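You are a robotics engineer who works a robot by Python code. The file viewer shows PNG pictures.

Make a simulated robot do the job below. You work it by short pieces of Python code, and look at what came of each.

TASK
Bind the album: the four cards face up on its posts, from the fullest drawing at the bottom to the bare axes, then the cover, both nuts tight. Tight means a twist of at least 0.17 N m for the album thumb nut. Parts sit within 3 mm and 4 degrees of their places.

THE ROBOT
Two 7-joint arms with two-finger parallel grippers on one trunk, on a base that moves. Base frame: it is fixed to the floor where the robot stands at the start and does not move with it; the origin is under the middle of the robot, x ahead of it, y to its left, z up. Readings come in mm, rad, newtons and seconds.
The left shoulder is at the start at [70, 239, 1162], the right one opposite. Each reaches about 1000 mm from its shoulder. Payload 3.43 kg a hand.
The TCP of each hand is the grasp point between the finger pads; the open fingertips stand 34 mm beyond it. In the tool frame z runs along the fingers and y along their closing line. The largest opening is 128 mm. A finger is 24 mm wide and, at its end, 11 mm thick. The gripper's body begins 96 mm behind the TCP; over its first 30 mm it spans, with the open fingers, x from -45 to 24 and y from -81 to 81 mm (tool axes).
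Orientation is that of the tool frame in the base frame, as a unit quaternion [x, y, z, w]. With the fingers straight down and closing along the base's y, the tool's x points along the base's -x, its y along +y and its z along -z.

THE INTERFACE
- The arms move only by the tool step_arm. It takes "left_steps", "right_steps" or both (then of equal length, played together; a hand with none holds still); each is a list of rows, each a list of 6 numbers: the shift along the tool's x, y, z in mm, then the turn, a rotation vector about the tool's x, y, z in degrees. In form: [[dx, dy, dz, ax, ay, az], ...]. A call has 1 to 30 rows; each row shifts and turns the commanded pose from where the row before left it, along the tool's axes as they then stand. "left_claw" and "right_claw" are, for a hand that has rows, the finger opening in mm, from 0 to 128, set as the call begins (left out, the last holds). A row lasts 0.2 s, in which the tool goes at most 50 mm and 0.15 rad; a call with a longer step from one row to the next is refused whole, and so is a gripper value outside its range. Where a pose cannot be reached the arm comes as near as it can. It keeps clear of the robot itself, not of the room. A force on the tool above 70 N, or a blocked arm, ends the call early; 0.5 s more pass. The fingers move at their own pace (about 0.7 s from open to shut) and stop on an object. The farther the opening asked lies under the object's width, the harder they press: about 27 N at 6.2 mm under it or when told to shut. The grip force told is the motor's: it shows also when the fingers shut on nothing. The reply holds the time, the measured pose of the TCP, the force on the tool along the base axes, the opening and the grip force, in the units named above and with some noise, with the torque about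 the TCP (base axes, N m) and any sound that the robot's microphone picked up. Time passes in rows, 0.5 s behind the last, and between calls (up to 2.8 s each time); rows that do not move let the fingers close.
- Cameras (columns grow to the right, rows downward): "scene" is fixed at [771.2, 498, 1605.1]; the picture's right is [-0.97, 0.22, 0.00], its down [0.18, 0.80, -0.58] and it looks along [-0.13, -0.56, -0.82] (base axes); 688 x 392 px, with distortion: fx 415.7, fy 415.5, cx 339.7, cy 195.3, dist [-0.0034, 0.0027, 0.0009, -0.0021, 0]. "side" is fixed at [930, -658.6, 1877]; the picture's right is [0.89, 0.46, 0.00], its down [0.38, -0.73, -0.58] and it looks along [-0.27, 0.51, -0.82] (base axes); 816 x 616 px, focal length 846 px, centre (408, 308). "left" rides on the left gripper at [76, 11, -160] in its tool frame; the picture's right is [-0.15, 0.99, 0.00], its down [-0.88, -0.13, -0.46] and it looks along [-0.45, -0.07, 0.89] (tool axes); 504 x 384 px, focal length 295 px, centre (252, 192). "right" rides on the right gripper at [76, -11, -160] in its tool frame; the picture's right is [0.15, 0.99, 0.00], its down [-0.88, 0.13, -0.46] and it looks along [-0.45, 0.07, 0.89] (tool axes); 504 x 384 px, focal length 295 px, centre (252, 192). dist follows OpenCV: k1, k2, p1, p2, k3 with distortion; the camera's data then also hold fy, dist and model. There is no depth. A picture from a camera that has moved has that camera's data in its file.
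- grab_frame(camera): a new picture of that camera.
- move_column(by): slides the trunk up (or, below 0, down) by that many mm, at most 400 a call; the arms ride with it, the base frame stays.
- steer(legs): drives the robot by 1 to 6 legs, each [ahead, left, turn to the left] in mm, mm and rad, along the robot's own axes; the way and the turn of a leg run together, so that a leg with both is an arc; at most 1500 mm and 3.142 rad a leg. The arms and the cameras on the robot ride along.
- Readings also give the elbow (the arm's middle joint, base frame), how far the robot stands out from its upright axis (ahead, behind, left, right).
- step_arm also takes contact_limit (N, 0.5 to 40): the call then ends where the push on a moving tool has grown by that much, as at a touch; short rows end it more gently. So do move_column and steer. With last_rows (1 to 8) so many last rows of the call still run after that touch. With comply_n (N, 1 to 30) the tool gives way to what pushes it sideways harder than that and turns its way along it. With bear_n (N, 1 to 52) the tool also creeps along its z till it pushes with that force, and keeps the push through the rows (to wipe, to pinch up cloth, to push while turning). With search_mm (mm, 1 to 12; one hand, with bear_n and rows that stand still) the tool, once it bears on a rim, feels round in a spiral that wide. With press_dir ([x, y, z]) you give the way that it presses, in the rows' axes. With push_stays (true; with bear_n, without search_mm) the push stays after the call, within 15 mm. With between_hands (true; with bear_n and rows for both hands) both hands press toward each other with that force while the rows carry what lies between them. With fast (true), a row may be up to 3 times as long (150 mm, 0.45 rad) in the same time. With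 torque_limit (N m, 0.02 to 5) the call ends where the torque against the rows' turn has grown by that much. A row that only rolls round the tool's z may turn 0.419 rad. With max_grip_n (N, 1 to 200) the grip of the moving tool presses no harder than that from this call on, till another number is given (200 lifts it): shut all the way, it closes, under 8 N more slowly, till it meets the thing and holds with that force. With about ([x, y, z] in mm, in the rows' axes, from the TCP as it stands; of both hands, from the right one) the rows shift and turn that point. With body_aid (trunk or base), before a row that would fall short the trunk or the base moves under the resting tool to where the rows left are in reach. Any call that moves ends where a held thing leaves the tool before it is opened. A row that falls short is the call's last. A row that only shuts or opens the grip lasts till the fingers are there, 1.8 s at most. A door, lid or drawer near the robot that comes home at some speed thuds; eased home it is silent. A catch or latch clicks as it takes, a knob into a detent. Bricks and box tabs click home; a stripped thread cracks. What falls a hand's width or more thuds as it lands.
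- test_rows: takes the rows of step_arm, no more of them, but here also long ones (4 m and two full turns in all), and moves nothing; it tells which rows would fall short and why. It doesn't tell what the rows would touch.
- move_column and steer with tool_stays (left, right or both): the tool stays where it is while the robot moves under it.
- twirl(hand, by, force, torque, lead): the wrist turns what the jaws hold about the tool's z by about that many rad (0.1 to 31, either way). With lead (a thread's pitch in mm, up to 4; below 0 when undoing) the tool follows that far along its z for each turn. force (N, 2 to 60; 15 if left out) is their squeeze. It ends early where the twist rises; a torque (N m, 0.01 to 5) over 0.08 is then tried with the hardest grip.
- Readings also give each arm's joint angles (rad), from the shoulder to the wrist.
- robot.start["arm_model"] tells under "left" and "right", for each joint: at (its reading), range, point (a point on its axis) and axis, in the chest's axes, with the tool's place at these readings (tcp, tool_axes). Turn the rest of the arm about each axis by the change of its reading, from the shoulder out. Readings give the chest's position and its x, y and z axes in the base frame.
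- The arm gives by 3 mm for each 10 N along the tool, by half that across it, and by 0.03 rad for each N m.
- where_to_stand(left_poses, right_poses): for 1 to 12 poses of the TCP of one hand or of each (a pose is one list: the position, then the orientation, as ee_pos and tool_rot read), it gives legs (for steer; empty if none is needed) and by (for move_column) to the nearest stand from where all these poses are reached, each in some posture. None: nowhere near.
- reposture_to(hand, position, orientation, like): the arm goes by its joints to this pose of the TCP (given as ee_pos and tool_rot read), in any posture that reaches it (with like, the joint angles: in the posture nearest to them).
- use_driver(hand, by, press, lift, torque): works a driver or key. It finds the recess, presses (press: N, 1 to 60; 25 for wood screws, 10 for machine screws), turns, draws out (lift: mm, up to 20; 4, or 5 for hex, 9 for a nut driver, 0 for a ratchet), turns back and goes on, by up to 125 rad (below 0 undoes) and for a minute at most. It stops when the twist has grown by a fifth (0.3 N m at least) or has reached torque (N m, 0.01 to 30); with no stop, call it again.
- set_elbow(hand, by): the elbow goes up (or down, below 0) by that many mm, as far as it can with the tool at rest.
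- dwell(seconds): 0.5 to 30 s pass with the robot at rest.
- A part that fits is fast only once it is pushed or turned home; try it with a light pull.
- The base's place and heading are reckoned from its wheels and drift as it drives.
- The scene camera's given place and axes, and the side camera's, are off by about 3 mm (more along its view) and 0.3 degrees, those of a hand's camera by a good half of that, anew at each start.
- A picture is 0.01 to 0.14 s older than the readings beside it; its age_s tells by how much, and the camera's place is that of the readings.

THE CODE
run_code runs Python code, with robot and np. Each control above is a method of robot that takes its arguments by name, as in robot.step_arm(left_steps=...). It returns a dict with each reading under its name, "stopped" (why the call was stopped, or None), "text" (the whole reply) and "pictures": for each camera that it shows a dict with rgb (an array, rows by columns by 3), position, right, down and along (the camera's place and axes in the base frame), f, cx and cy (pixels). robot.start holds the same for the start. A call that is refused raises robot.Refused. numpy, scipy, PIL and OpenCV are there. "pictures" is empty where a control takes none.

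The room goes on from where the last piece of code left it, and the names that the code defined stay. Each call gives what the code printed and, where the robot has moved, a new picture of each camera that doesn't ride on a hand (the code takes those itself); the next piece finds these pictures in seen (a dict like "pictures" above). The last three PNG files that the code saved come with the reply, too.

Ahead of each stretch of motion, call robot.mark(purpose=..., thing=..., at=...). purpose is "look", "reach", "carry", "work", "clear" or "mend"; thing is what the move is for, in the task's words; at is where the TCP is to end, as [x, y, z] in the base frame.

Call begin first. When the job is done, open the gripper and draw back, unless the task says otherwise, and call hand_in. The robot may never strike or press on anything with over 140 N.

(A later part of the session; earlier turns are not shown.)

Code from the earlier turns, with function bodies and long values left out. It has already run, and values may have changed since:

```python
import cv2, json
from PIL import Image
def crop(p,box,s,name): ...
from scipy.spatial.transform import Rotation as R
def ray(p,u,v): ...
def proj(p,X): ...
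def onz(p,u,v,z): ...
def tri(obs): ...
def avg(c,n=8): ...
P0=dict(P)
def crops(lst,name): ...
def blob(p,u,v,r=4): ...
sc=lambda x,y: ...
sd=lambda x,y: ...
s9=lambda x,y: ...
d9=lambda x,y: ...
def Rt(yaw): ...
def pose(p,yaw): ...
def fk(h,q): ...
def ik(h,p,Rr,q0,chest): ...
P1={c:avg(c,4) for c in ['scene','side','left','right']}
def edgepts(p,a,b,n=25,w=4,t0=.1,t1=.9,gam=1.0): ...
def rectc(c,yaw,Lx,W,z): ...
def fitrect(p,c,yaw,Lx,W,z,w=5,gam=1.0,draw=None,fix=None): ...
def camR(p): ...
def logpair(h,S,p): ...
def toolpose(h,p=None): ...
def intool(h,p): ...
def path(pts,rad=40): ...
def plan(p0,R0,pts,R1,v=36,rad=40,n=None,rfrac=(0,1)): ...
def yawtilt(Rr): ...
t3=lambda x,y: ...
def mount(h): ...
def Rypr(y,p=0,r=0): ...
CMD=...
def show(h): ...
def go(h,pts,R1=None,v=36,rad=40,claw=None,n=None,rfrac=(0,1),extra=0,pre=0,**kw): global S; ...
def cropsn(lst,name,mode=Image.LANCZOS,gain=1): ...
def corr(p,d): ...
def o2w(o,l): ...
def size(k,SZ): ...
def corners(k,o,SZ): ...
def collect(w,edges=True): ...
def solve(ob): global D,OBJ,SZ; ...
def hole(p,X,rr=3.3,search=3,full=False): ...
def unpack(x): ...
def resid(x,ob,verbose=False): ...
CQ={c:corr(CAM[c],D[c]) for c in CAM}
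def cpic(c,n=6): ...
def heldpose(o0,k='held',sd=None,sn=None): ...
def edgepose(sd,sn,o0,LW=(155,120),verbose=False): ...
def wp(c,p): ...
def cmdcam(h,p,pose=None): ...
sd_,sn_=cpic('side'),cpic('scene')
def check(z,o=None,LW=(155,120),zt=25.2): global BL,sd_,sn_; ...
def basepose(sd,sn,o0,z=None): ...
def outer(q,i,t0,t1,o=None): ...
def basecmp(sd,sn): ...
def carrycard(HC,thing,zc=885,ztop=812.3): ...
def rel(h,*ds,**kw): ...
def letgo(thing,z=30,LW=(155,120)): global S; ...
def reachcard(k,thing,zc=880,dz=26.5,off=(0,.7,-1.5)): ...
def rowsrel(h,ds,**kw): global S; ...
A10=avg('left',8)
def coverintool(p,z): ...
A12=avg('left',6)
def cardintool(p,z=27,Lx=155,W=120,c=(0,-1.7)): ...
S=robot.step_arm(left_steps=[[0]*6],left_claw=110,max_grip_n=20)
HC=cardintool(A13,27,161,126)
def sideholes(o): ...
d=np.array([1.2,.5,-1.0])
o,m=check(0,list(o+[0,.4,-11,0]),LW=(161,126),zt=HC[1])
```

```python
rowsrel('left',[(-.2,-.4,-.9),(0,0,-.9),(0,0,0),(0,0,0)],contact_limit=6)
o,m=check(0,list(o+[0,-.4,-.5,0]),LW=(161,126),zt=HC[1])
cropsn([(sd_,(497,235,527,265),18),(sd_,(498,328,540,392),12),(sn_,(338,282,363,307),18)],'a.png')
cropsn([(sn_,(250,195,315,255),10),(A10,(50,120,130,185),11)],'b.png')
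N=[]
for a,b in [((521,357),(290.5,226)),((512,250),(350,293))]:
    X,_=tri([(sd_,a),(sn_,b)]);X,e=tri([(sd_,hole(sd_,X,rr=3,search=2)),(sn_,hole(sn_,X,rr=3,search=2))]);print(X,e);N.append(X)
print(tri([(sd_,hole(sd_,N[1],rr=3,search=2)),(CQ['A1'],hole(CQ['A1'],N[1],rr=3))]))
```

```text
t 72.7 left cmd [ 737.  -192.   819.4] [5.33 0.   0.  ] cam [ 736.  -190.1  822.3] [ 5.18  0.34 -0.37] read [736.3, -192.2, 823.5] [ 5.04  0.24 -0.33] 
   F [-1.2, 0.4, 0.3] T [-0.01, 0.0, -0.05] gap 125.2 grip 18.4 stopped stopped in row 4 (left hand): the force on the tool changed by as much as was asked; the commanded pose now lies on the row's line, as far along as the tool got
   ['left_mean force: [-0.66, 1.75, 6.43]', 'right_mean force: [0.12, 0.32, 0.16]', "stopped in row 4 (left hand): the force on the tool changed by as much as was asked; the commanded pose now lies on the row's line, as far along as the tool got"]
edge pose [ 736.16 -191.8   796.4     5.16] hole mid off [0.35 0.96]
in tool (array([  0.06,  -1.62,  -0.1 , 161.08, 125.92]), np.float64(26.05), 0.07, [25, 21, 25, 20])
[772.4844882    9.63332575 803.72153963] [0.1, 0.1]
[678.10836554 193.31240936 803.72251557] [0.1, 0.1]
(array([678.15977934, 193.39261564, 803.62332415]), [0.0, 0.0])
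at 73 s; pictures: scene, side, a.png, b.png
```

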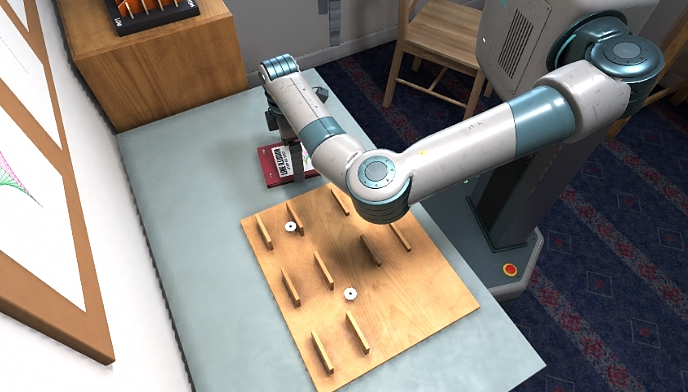

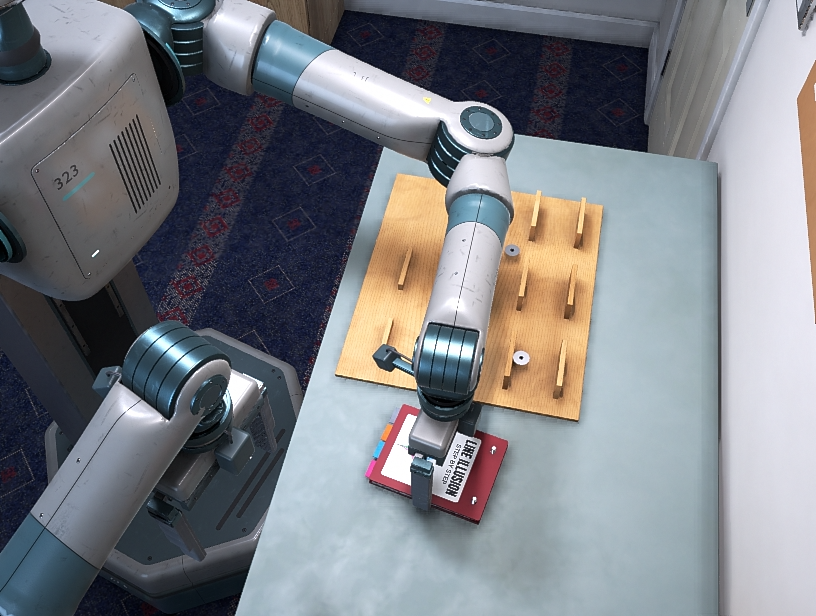

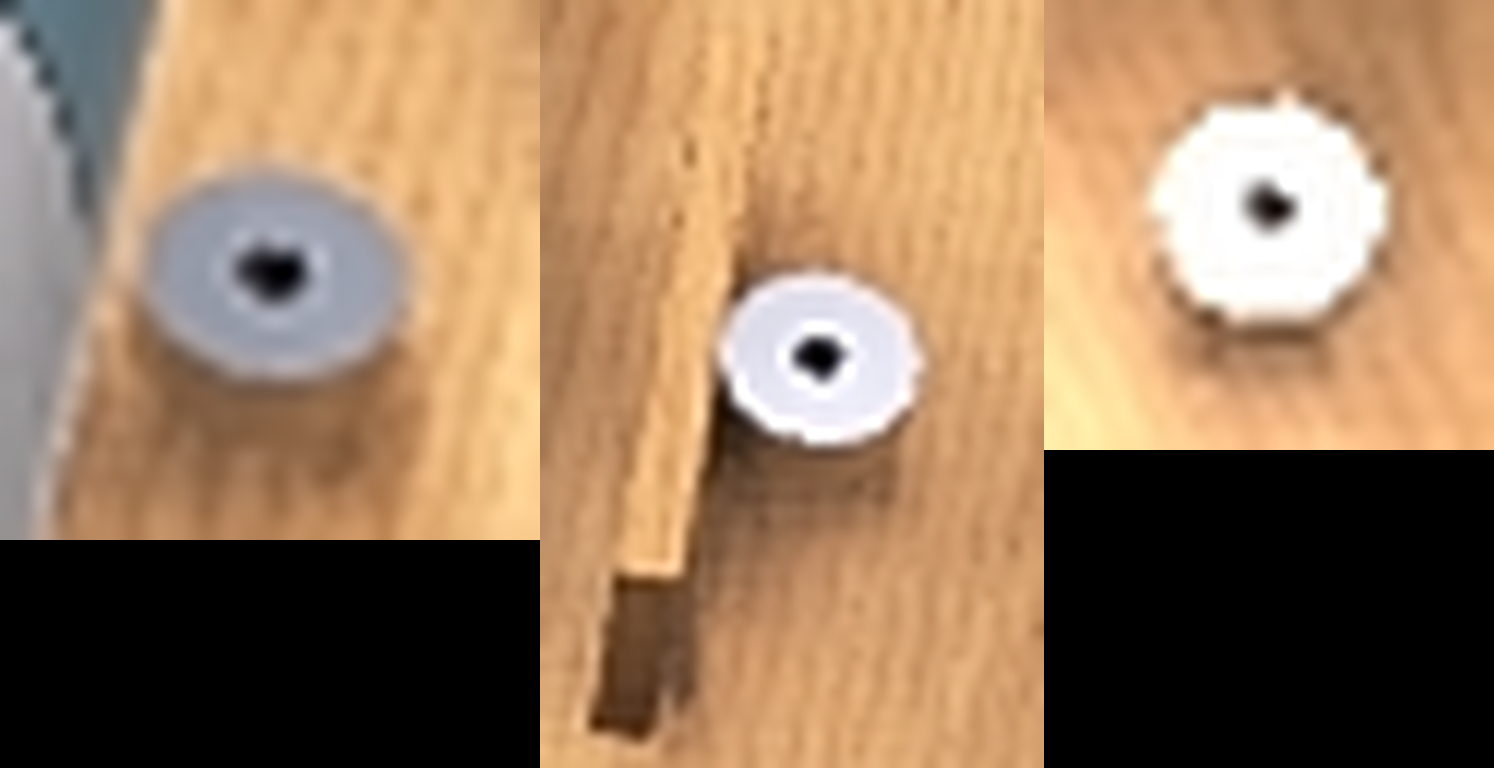

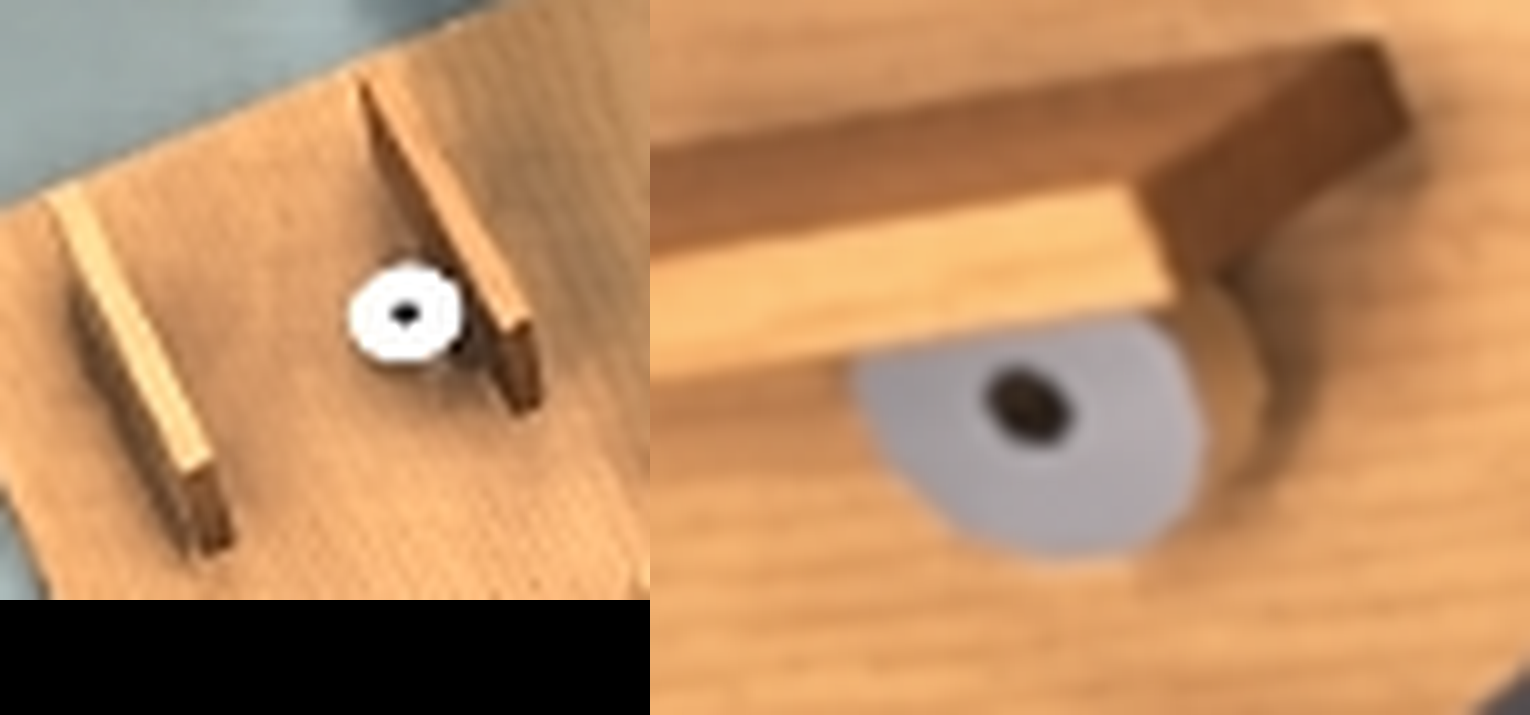

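```python
u15=o2w([0,0,0,15.1],[1,0,0]);v15=o2w([0,0,0,15.1],[0,1,0])
s12=lambda x,y:(498+(x-540)/12-.5,328+y/12-.5);c10=lambda x,y:(250+x/10-.5,195+y/10-.5)
for nm,q,uv in [('side far corner',sd_,s12(682,575)),('side near corner',sd_,s12(617,572)),('scene far',sn_,c10(503,330)),('scene near',sn_,c10(530,317)),('scene rail2',sn_,c10(212,458))]:
    X=onz(q,*uv,829.4)-N[0];print(nm,(X@u15).round(1),(X@v15).round(1))
T=intool('left',A10);a11=lambda x,y:(50+(x-650)/11-.5,120+y/11-.5)
zc=35.44
nt=onz(T,*a11(1029,406),zc+832.3-803.9);print('nut',nt)
for uv in[(1175,298),(1125,182),(900,343)]:print('rail top',(onz(T,*a11(*uv),zc+3)-nt).round(1))
for zb in(788,790,792):print(zb,[(onz(T,*a11(*uv),zc+832.3-zb)-nt).round(1) for uv in[(1412,125),(1378,35)]])
# finger outline on the inner face plane
def ony(T,uv,y):
    o,d=ray(T,*uv);return o+d*(y-o[1])/d[1]
for uv,y in [((1060,401),70),((1090,408),74),((1165,465),75),((1195,466),75),((1270,520),76),((1500,700),78),((1040,502),62.3),((1212,738),62.3),((1110,590),62.3)]:print(uv,ony(T,t3(*uv),y).round(1))
def rect(p,c,half=22,s=16):
    g=np.arange(-half,half,1/s);xx,yy=np.meshgrid(g,g);X=np.stack([c[0]-yy,c[1]-xx,0*xx+c[2]],-1).reshape(-1,3)
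    uv=proj(p,X).reshape(len(g),len(g),2).astype(np.float32);return cv2.remap(p['rgb'],uv[...,0],uv[...,1],cv2.INTER_CUBIC)
Image.fromarray(np.hstack([rect(CQ['A1'],N[1]),rect(cmdcam('left',A12,(np.array([751,144.4,860.7]),Rt(15))),N[0])])).save('a.png')
cropsn([(sd_,(400,440,450,520),12),(P0['side'],(405,70,450,165),10),(A10,(330,120,430,200),6)],'b.png',gain=1.5)
```

```text
side far corner -12.3 -50.2
side near corner -20.0 -51.4
scene far -12.9 28.7
scene near -19.5 28.4
scene rail2 55.0 28.5
nut [  13.71616737 -135.19870216   63.84      ]
rail top [ 12.6  28.7 -25.4]
rail top [ 20.2  28.5 -25.4]
rail top [ 12.3  10.1 -25.4]
788 [array([12.6, 27.1, 15.9]), array([19.5, 27. , 15.9])]
790 [array([13. , 28.1, 13.9]), array([19.8, 28. , 13.9])]
792 [array([13.4, 29.1, 11.9]), array([20.2, 29. , 11.9])]
(1060, 401) [10.3 70.  36.3]
(1090, 408) [10.5 74.  28.1]
(1165, 465) [10.7 75.  -9.2]
(1195, 466) [ 14.8  75.  -20.8]
(1270, 520) [ 14.5  76.  -43. ]
(1500, 700) [ 12.4  78.  -85.2]
(1040, 502) [-8.8 62.3 25. ]
(1212, 738) [ -9.7  62.3 -59.9]
(1110, 590) [ -7.7  62.3 -19.3]
at 73 s; pictures: a.png, b.png
```

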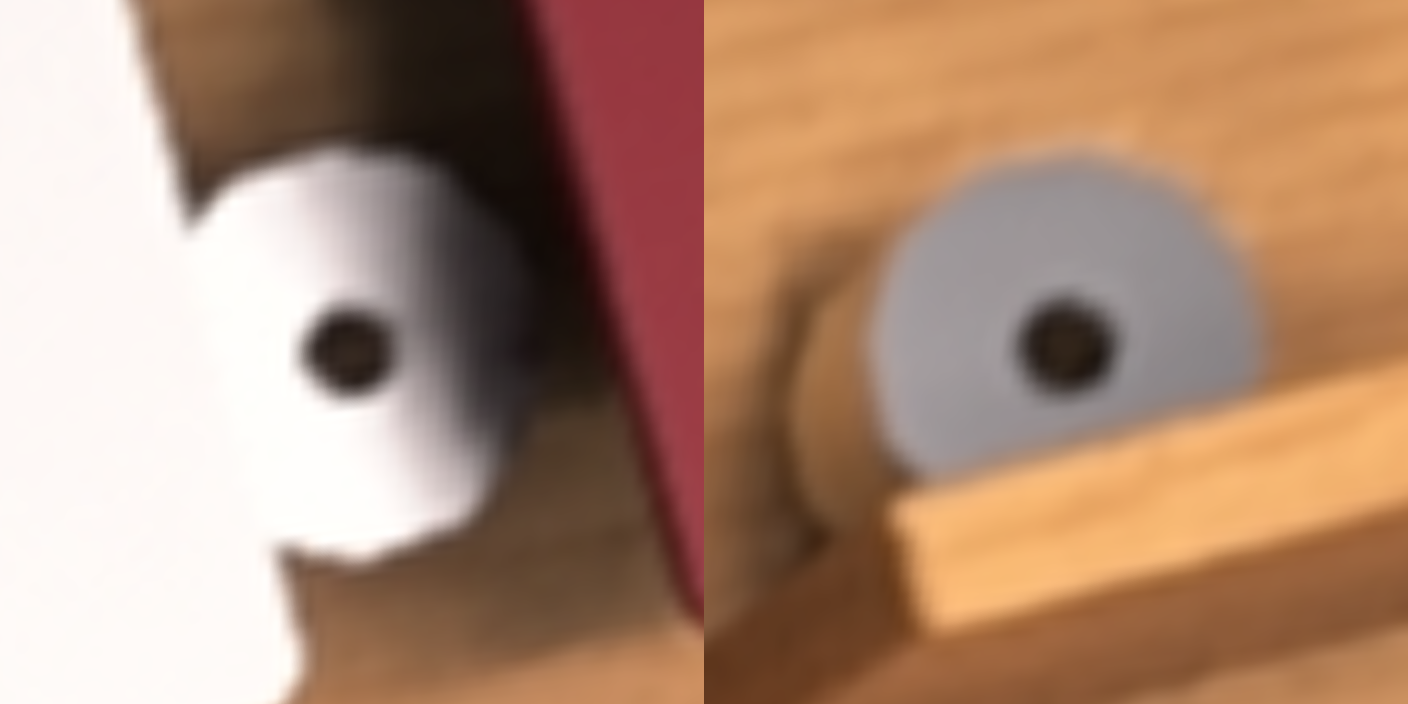

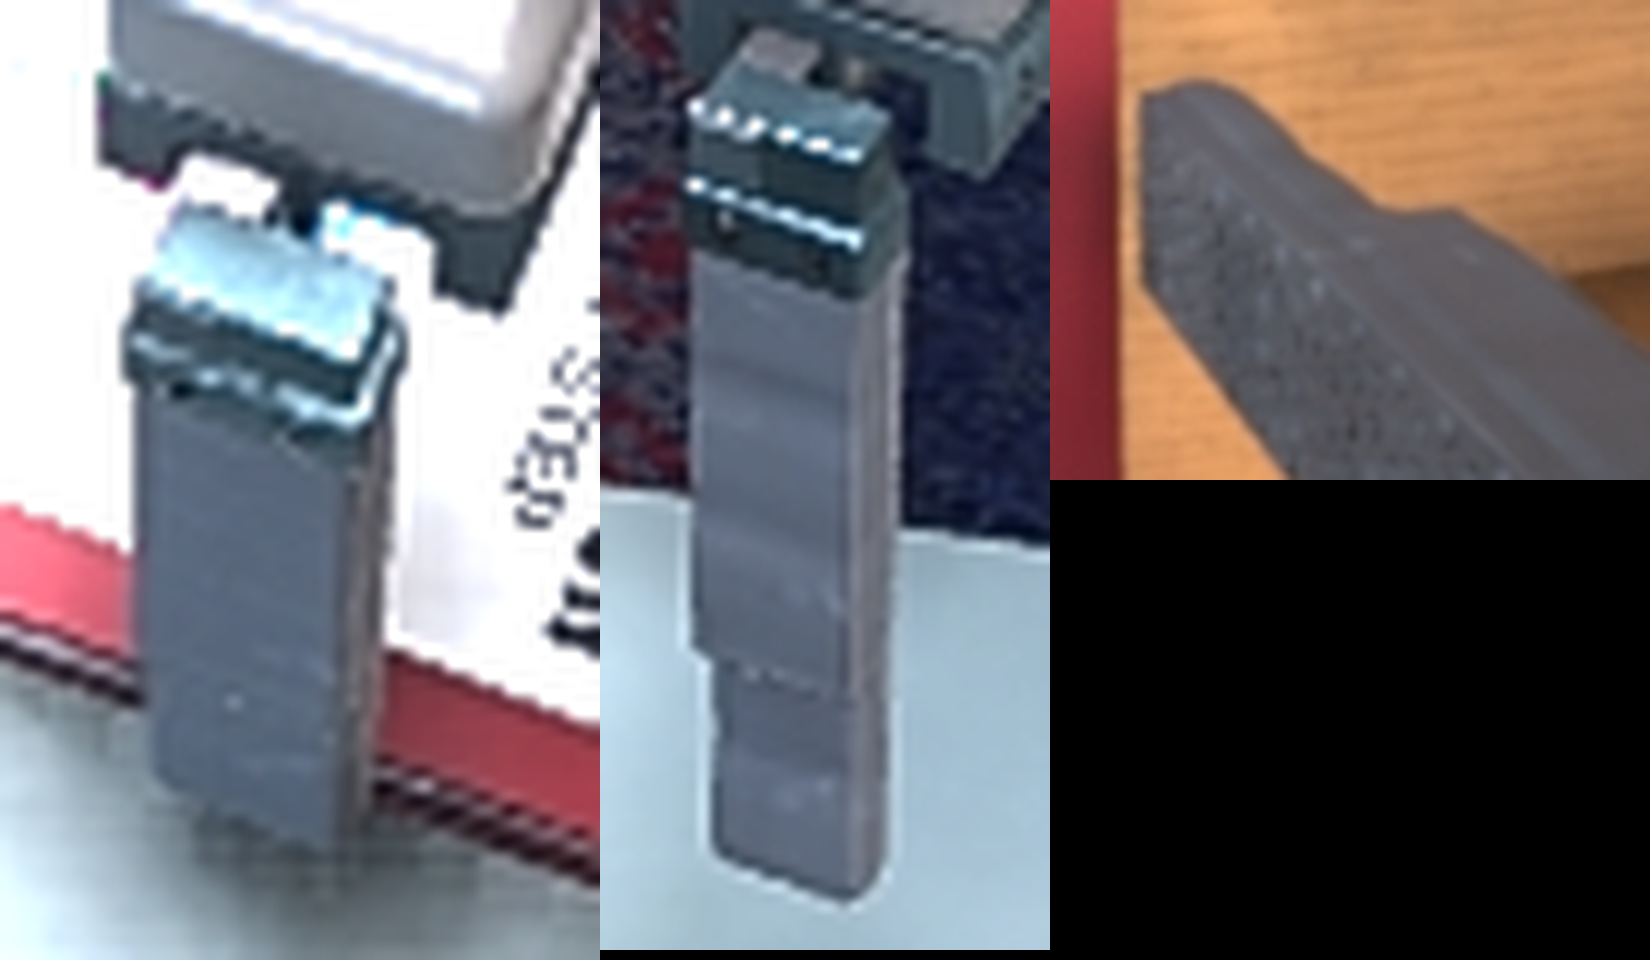

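```python
CMD['left']=(np.array([736.2,-190.8,822.5]),Rypr(5.13,.22,-.22))
robot.mark(purpose='clear',thing='cover',at=[736.2,-190.8,850])
rel('left',(0,0,27),claw=128,pre=1,n=4)
C5=avg('left',6);print(cardintool(C5,53,161,126));crop(C5,(0,0,504,300),3,'a.png')
RH=Rypr(15,-30,0);print(RH.as_matrix().round(2))
tip=np.array([690,-196,796.4]);TR=tip-RH.apply([12,0,33]);print(TR)
CMD['right']=(np.array(S['right_ee_pos']),R.from_quat(S['right_tool_rot']))
rr=plan(*CMD['right'],[TR+[0,0,45],TR+[0,0,6]],RH,rad=40,rfrac=(0,.9));print(len(rr))
print(robot.test_rows(right_steps=rr)['text'])
q,e=ik('right',TR,RH,np.array(S['right_joint angles']),np.array(S['chest position']));print(q.round(2),e,[(x+S['chest position']).round() for x in fk('right',q)[2][3:6]])
q=cmdcam('right',P1['right'],(TR,RH));print([proj(q,o2w([800.75,-186.8,807,4.97],[0,y,0])) for y in(-40,40)])
```

```text
t 74.2 left cmd [ 736.2 -190.8  849.5] [ 5.13  0.22 -0.22] cam [ 734.2 -190.1  849.1] [ 5.2   0.37 -0.28] read [734.4, -190.7, 849.4] [ 5.04  0.47 -0.21] 
   F [0.2, 0.3, -0.4] T [0.01, -0.01, -0.02] gap 128.0 grip 0.1 stopped None
(array([ -1.32,  -1.7 ,  -0.11, 161.15, 125.85]), np.float64(51.82), 0.08, [25, 25, 25, 25])
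[[-0.84 -0.26  0.48]
 [-0.22  0.97  0.13]
 [-0.5   0.   -0.87]]
[ 684.10041951 -197.58078783  830.97883832]
12
every row is in reach
[ 1.11  0.43 -1.43  2.14 -2.47  1.62 -1.82] 0.02537395375915748 [array([ 563., -563.,  990.]), array([ 586., -453.,  997.]), array([ 570., -228., 1035.])]
[array([176.93029142, 218.36437986]), array([257.7576369 , 234.76165822])]
at 74 s; pictures: scene, side, a.png
```

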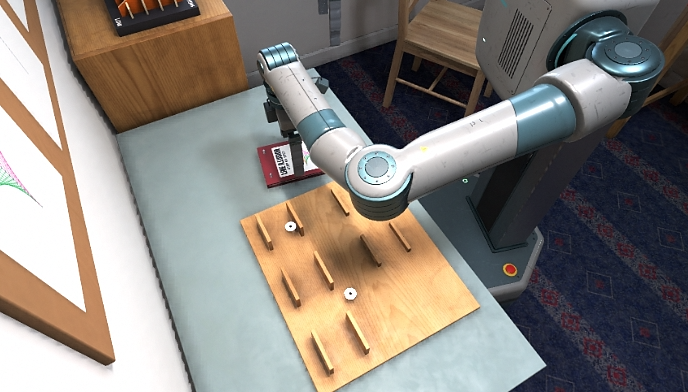

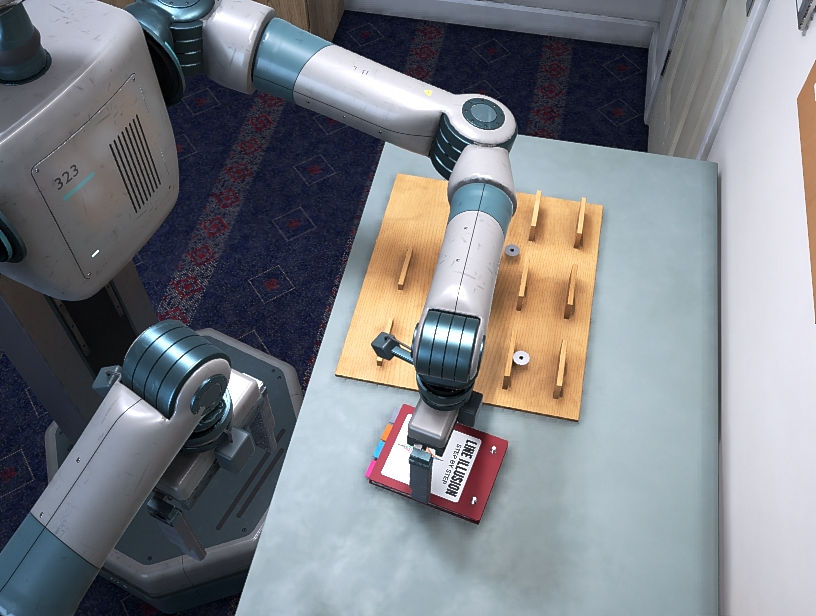

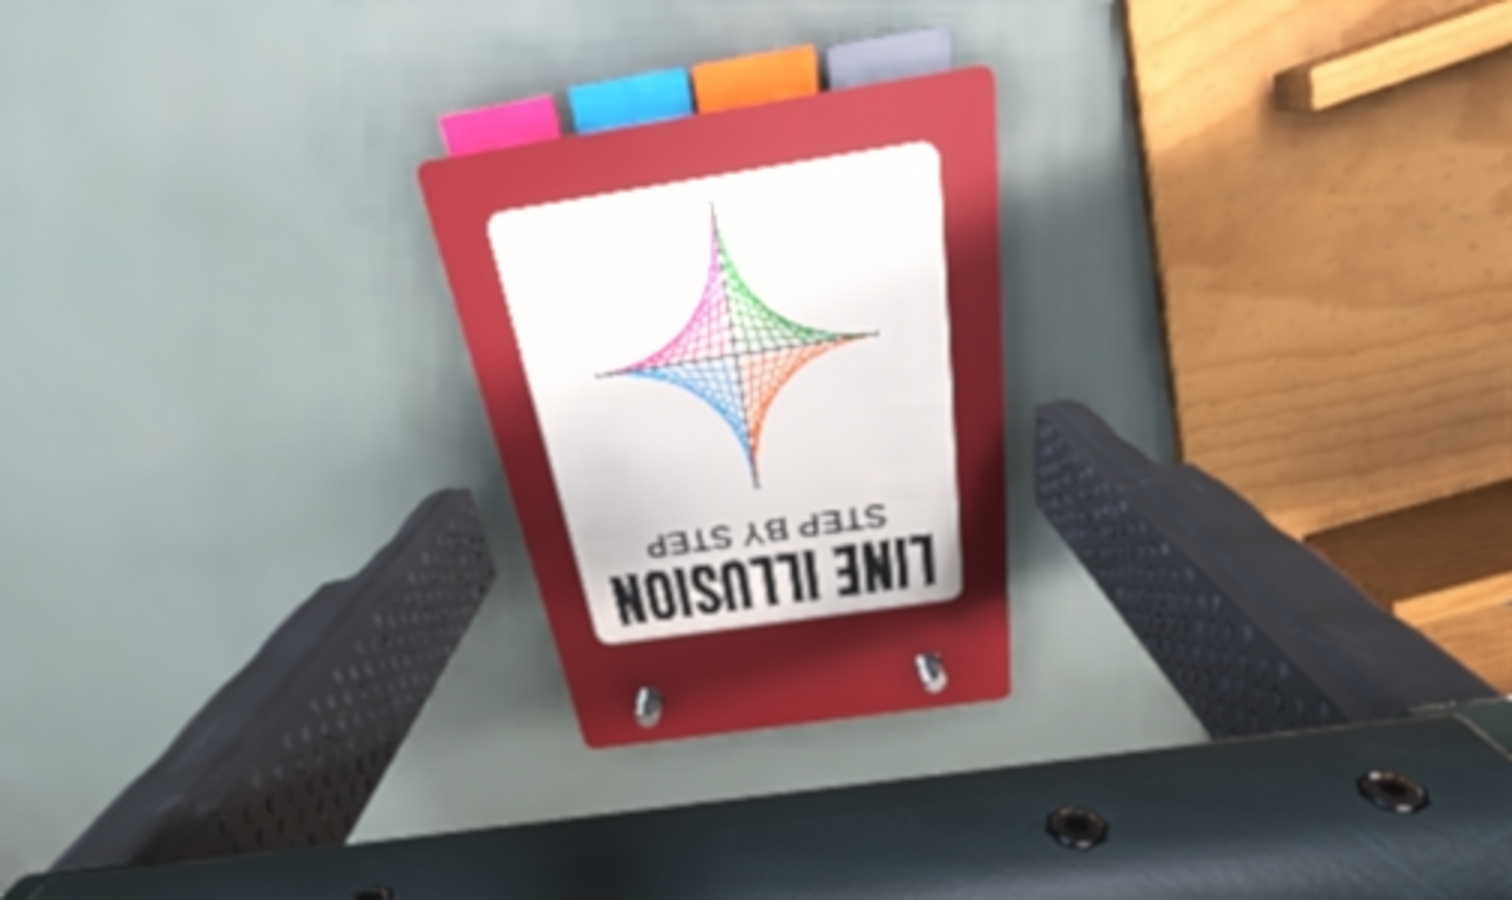

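```python
def sync(h,w=.6):
    x,Rr=toolpose(h);x2=np.array(S[h+'_ee_pos']);Rm=R.concatenate([Rr,R.from_quat(S[h+'_tool_rot'])]).mean()
    p,R0=CMD[h];CMD[h]=(p+w*((x+x2)/2-p),R.concatenate([R0,Rm]).mean(weights=[1-w+1e-6,w]))
sync('left')
RH=Rypr(12,-38,0);tip=np.array([682,-196,796.4]);TR=tip-RH.apply([12,0,33])
rr=plan(*CMD['right'],[TR+[-10,-10,50],TR+[0,0,6]],RH,v=28,rad=40,rfrac=(0,.9))
NC=np.array([-0.4,-1.7,0])
Rn=Rt(19);tn=np.array([678.15,193.35,803.9+37])-Rn.apply(NC);p=CMD['left'][0]
rl=plan(*CMD['left'],[(p[0]-8,p[1]+25,878),(tn[0],tn[1],878),tn],Rn,rad=28,rfrac=(.05,.85))
print(len(rl),len(rr));rr=[[0]*6]*(len(rl)-len(rr)+1)+rr;rl=rl+[[0]*6]
t=robot.test_rows(left_steps=rl,right_steps=rr)['text'];print(t);assert 'every row' in t
robot.mark(purpose='reach',thing='first album thumb nut, and the album to hold it',at=(tn-[0,0,15]).tolist())
S=robot.step_arm(left_steps=rl,right_steps=rr,left_claw=40,right_claw=80)
CMD['left']=(tn,Rn);CMD['right']=(TR+[0,0,6],RH);show('left');show('right')
def nutintool(p,z,c=(-.4,-1.7),R0=12.7,draw='a.png'):
    T=intool('left',p);h=hole(T,[c[0],c[1],z],rr=3.1,search=7);X=onz(T,*h,z)
    im=rect(T,np.array([0,-1.7,z]),half=26,s=14);Image.fromarray(np.hstack([im,cv2.resize(p['rgb'][:300],(1223,728),interpolation=cv2.INTER_CUBIC)])).save(draw)
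    return X.round(2)
A14=avg('left',6);print(nutintool(A14,37))
crop(avg('right',3),(0,0,504,300),2.5,'b.png')
```

```text
16 16
every row is in reach
t 78.8 left cmd [677.2 194.8 840.9] [19.  0.  0.] cam [677.2 194.1 839.2] [19.18  0.04 -0.2 ] read [679.0, 194.1, 838.9] [19.    0.04 -0.23] 
   F [0.8, 0.5, -0.7] T [-0.02, -0.03, 0.01] gap 39.9 grip 0.0 stopped None
t 78.8 right cmd [ 671.4 -198.3  835.8] [ 12. -38.   0.] cam [ 669.6 -196.1  833. ] [ 11.95 -38.     0.13] read [669.9, -195.2, 834.4] [ 11.9  -38.15   0.02] 
   F [-0.3, 0.5, -0.9] T [0.01, 0.01, -0.01] gap 80.2 grip 0.0 stopped None
[-0.56 -1.3  37.  ]
at 79 s; pictures: scene, side, a.png, b.png
```

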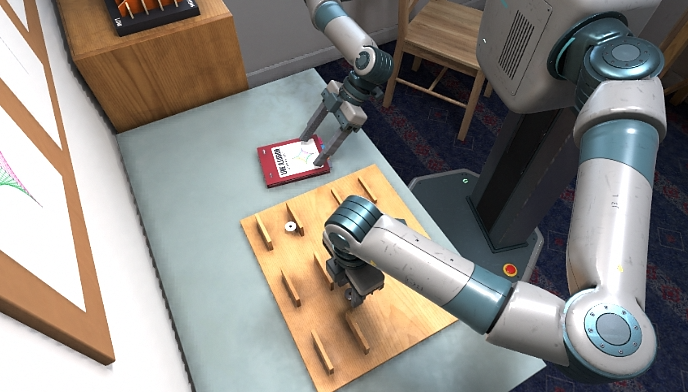

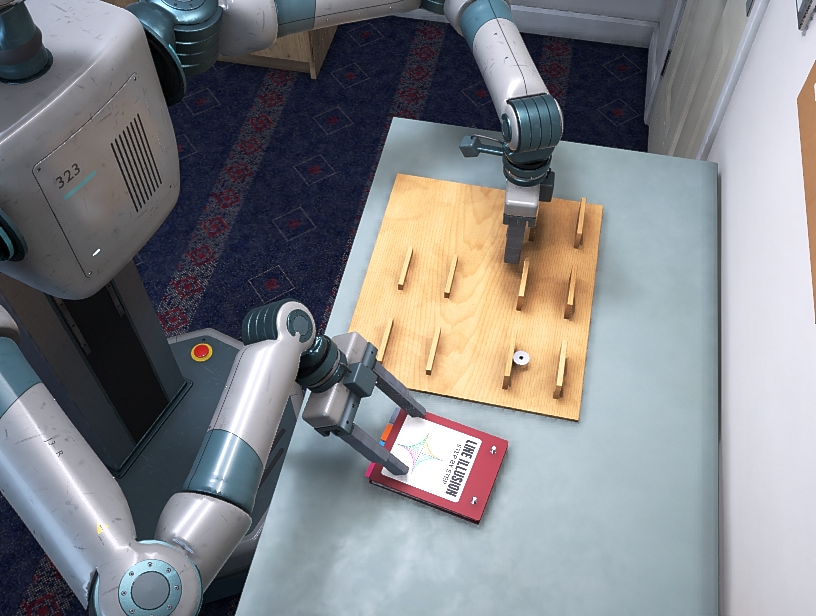

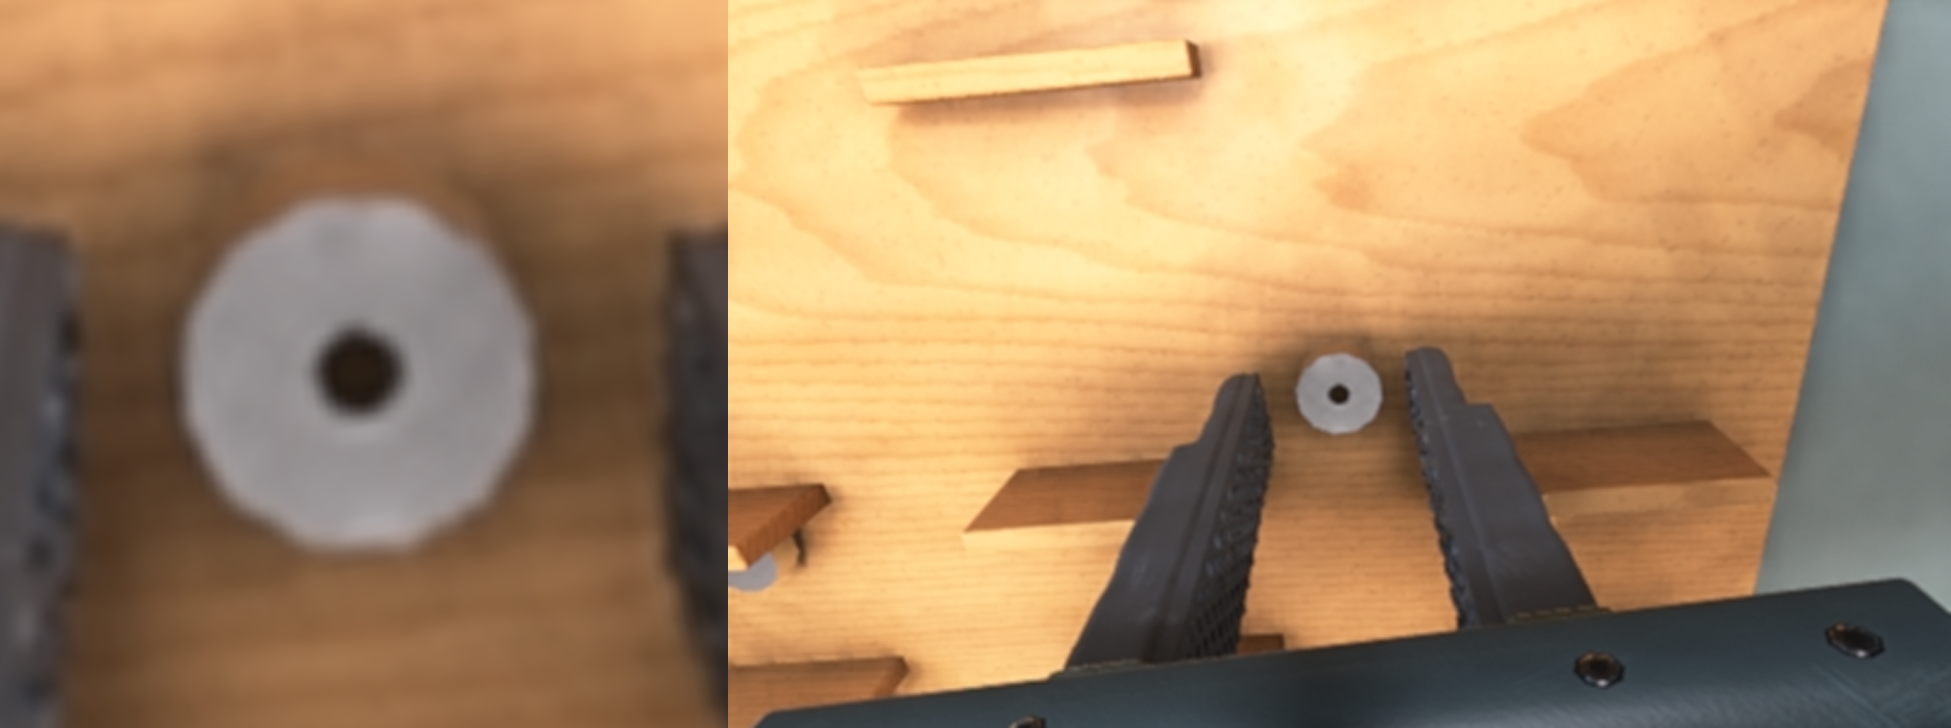

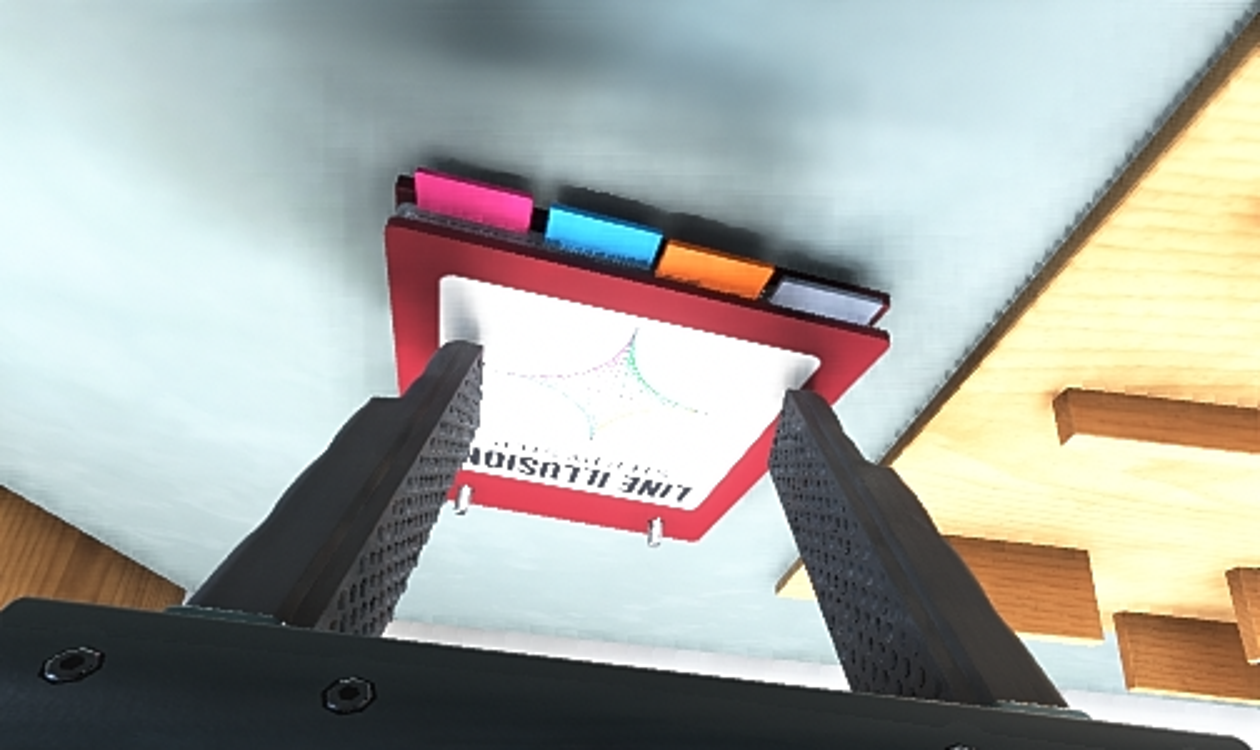

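```python
robot.mark(purpose='work',thing='album, held down',at=TR.tolist())
dn=[float(x) for x in RH.inv().apply([0,0,-1])]
S=robot.step_arm(right_steps=[[0]*6]*6,bear_n=18,press_dir=dn,push_stays=True);show('right')
robot.mark(purpose='reach',thing='first album thumb nut',at=(tn-[0,0,13]).tolist())
rel('left',Rn.apply([.8,.45,13.2]),n=3,extra=1)
A15=avg('left',6);print(nutintool(A15,22))
```

```text
t 80.2 right cmd [ 671.4 -198.3  835.8] [ 12. -38.   0.] cam [ 669.6 -196.   828.4] [ 11.76 -38.7    0.12] read [669.8, -195.5, 829.8] [ 11.93 -39.13   0.02] 
   F [0.1, -2.2, 19.1] T [0.0, -0.17, -0.01] gap 80.2 grip 0.0 stopped None
   ['left_mean force: [0.18, -0.16, 0.06]', 'right_mean force: [-0.02, -1.42, 13.03]', 'right_still pressing with: 18']
t 81.3 left cmd [676.3 195.  827.7] [19.  0.  0.] cam [676.5 195.2 827.6] [19.12  0.02 -0.24] read [677.8, 193.6, 827.6] [19.    0.04 -0.23] 
   F [0.0, -0.9, -0.1] T [0.01, 0.0, 0.03] gap 39.9 grip 0.1 stopped None
   ['right_still pressing with: 18']
[-0.14 -1.2  22.  ]
at 81 s; pictures: scene, side, a.png
```

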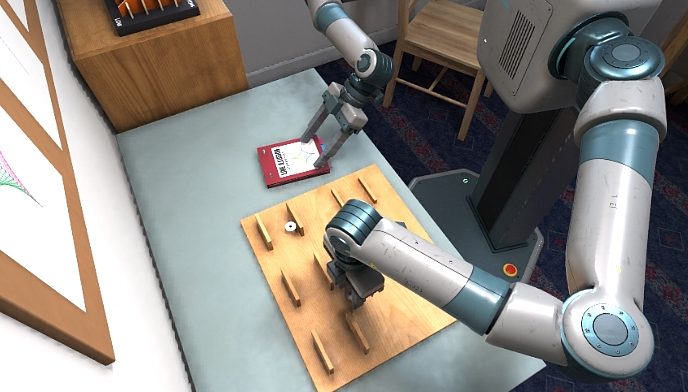

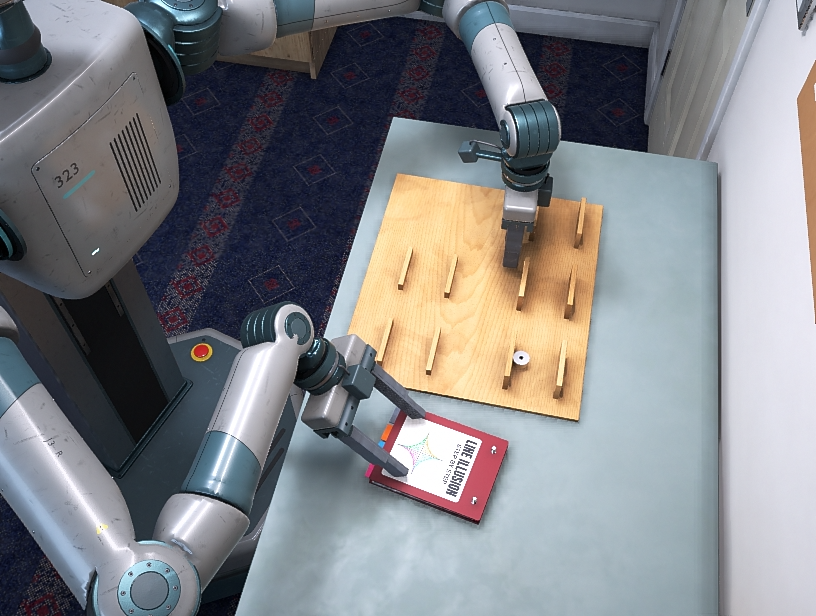

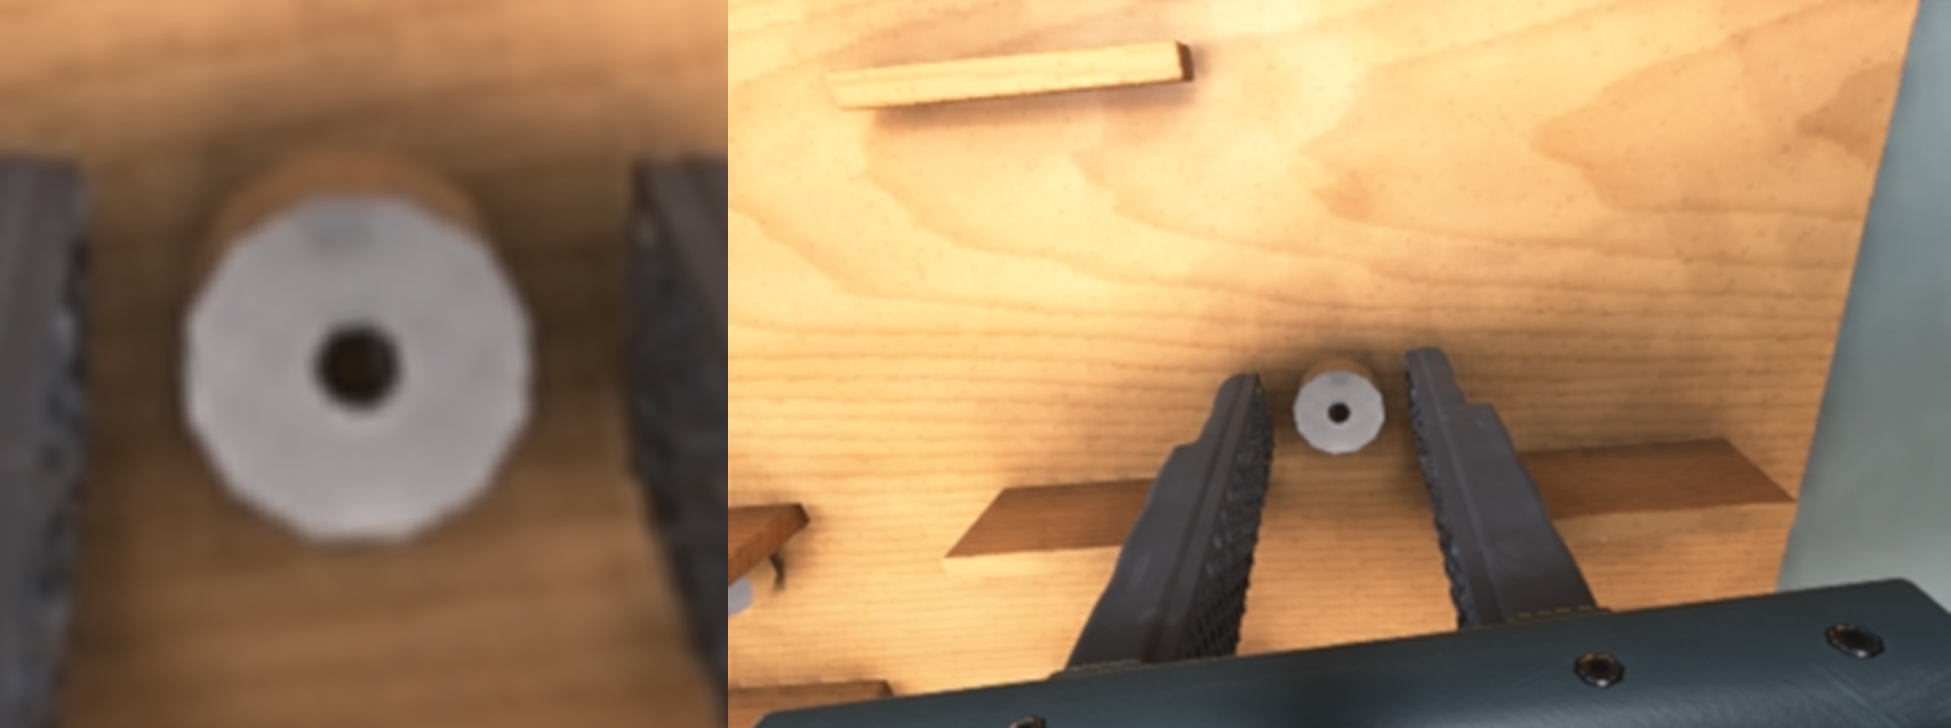

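```python
S=robot.step_arm(left_steps=[[0]*6],left_claw=10,max_grip_n=22);show('left')
A16=avg('left',6);print(nutintool(A16,23.5))
sdp,snp=cpic('side',8),cpic('scene',8);RP=avg('right',8)
cropsn([(sdp,(483,438,503,464),20),(sdp,(464,488,484,514),20),(RP,(170,185,200,215),14),(RP,(247,198,277,228),14)],'b.png')
cs=fitrect(sdp,(736,-192),5.1,161,126,796.4,w=1.5);print(cs)
print(edgepose(sdp,snp,[736,-192,796.4,5.1],(161,126),True))
```

```text
t 82.6 left cmd [676.3 195.  827.7] [19.  0.  0.] cam [677.8 195.  827.3] [19.19  0.04 -0.27] read [677.4, 193.9, 827.8] [19.    0.06 -0.34] 
   F [-0.5, -0.2, 0.4] T [0.02, 0.0, 0.0] gap 23.9 grip 20.5 stopped None
   ['left_mean force: [0.12, -0.11, -0.01]', 'right_mean force: [-0.59, -1.38, 17.75]', 'right_still pressing with: 18']
[-0.89 -1.66 23.5 ]
(array([ 735.99, -191.69,    5.17,  161.24,  126.83]), 0.07, [25, 25, 20, 25])
[np.float64(-0.18), np.float64(0.01), np.float64(-0.08), np.float64(0.85), np.float64(0.03), np.float64(0.57), np.float64(0.19), np.float64(0.14)]
(array([ 735.98, -191.53,  796.04,    5.12]), array([ 800.82, -185.72,  796.04]))
at 83 s; pictures: scene, side, a.png, b.png
```

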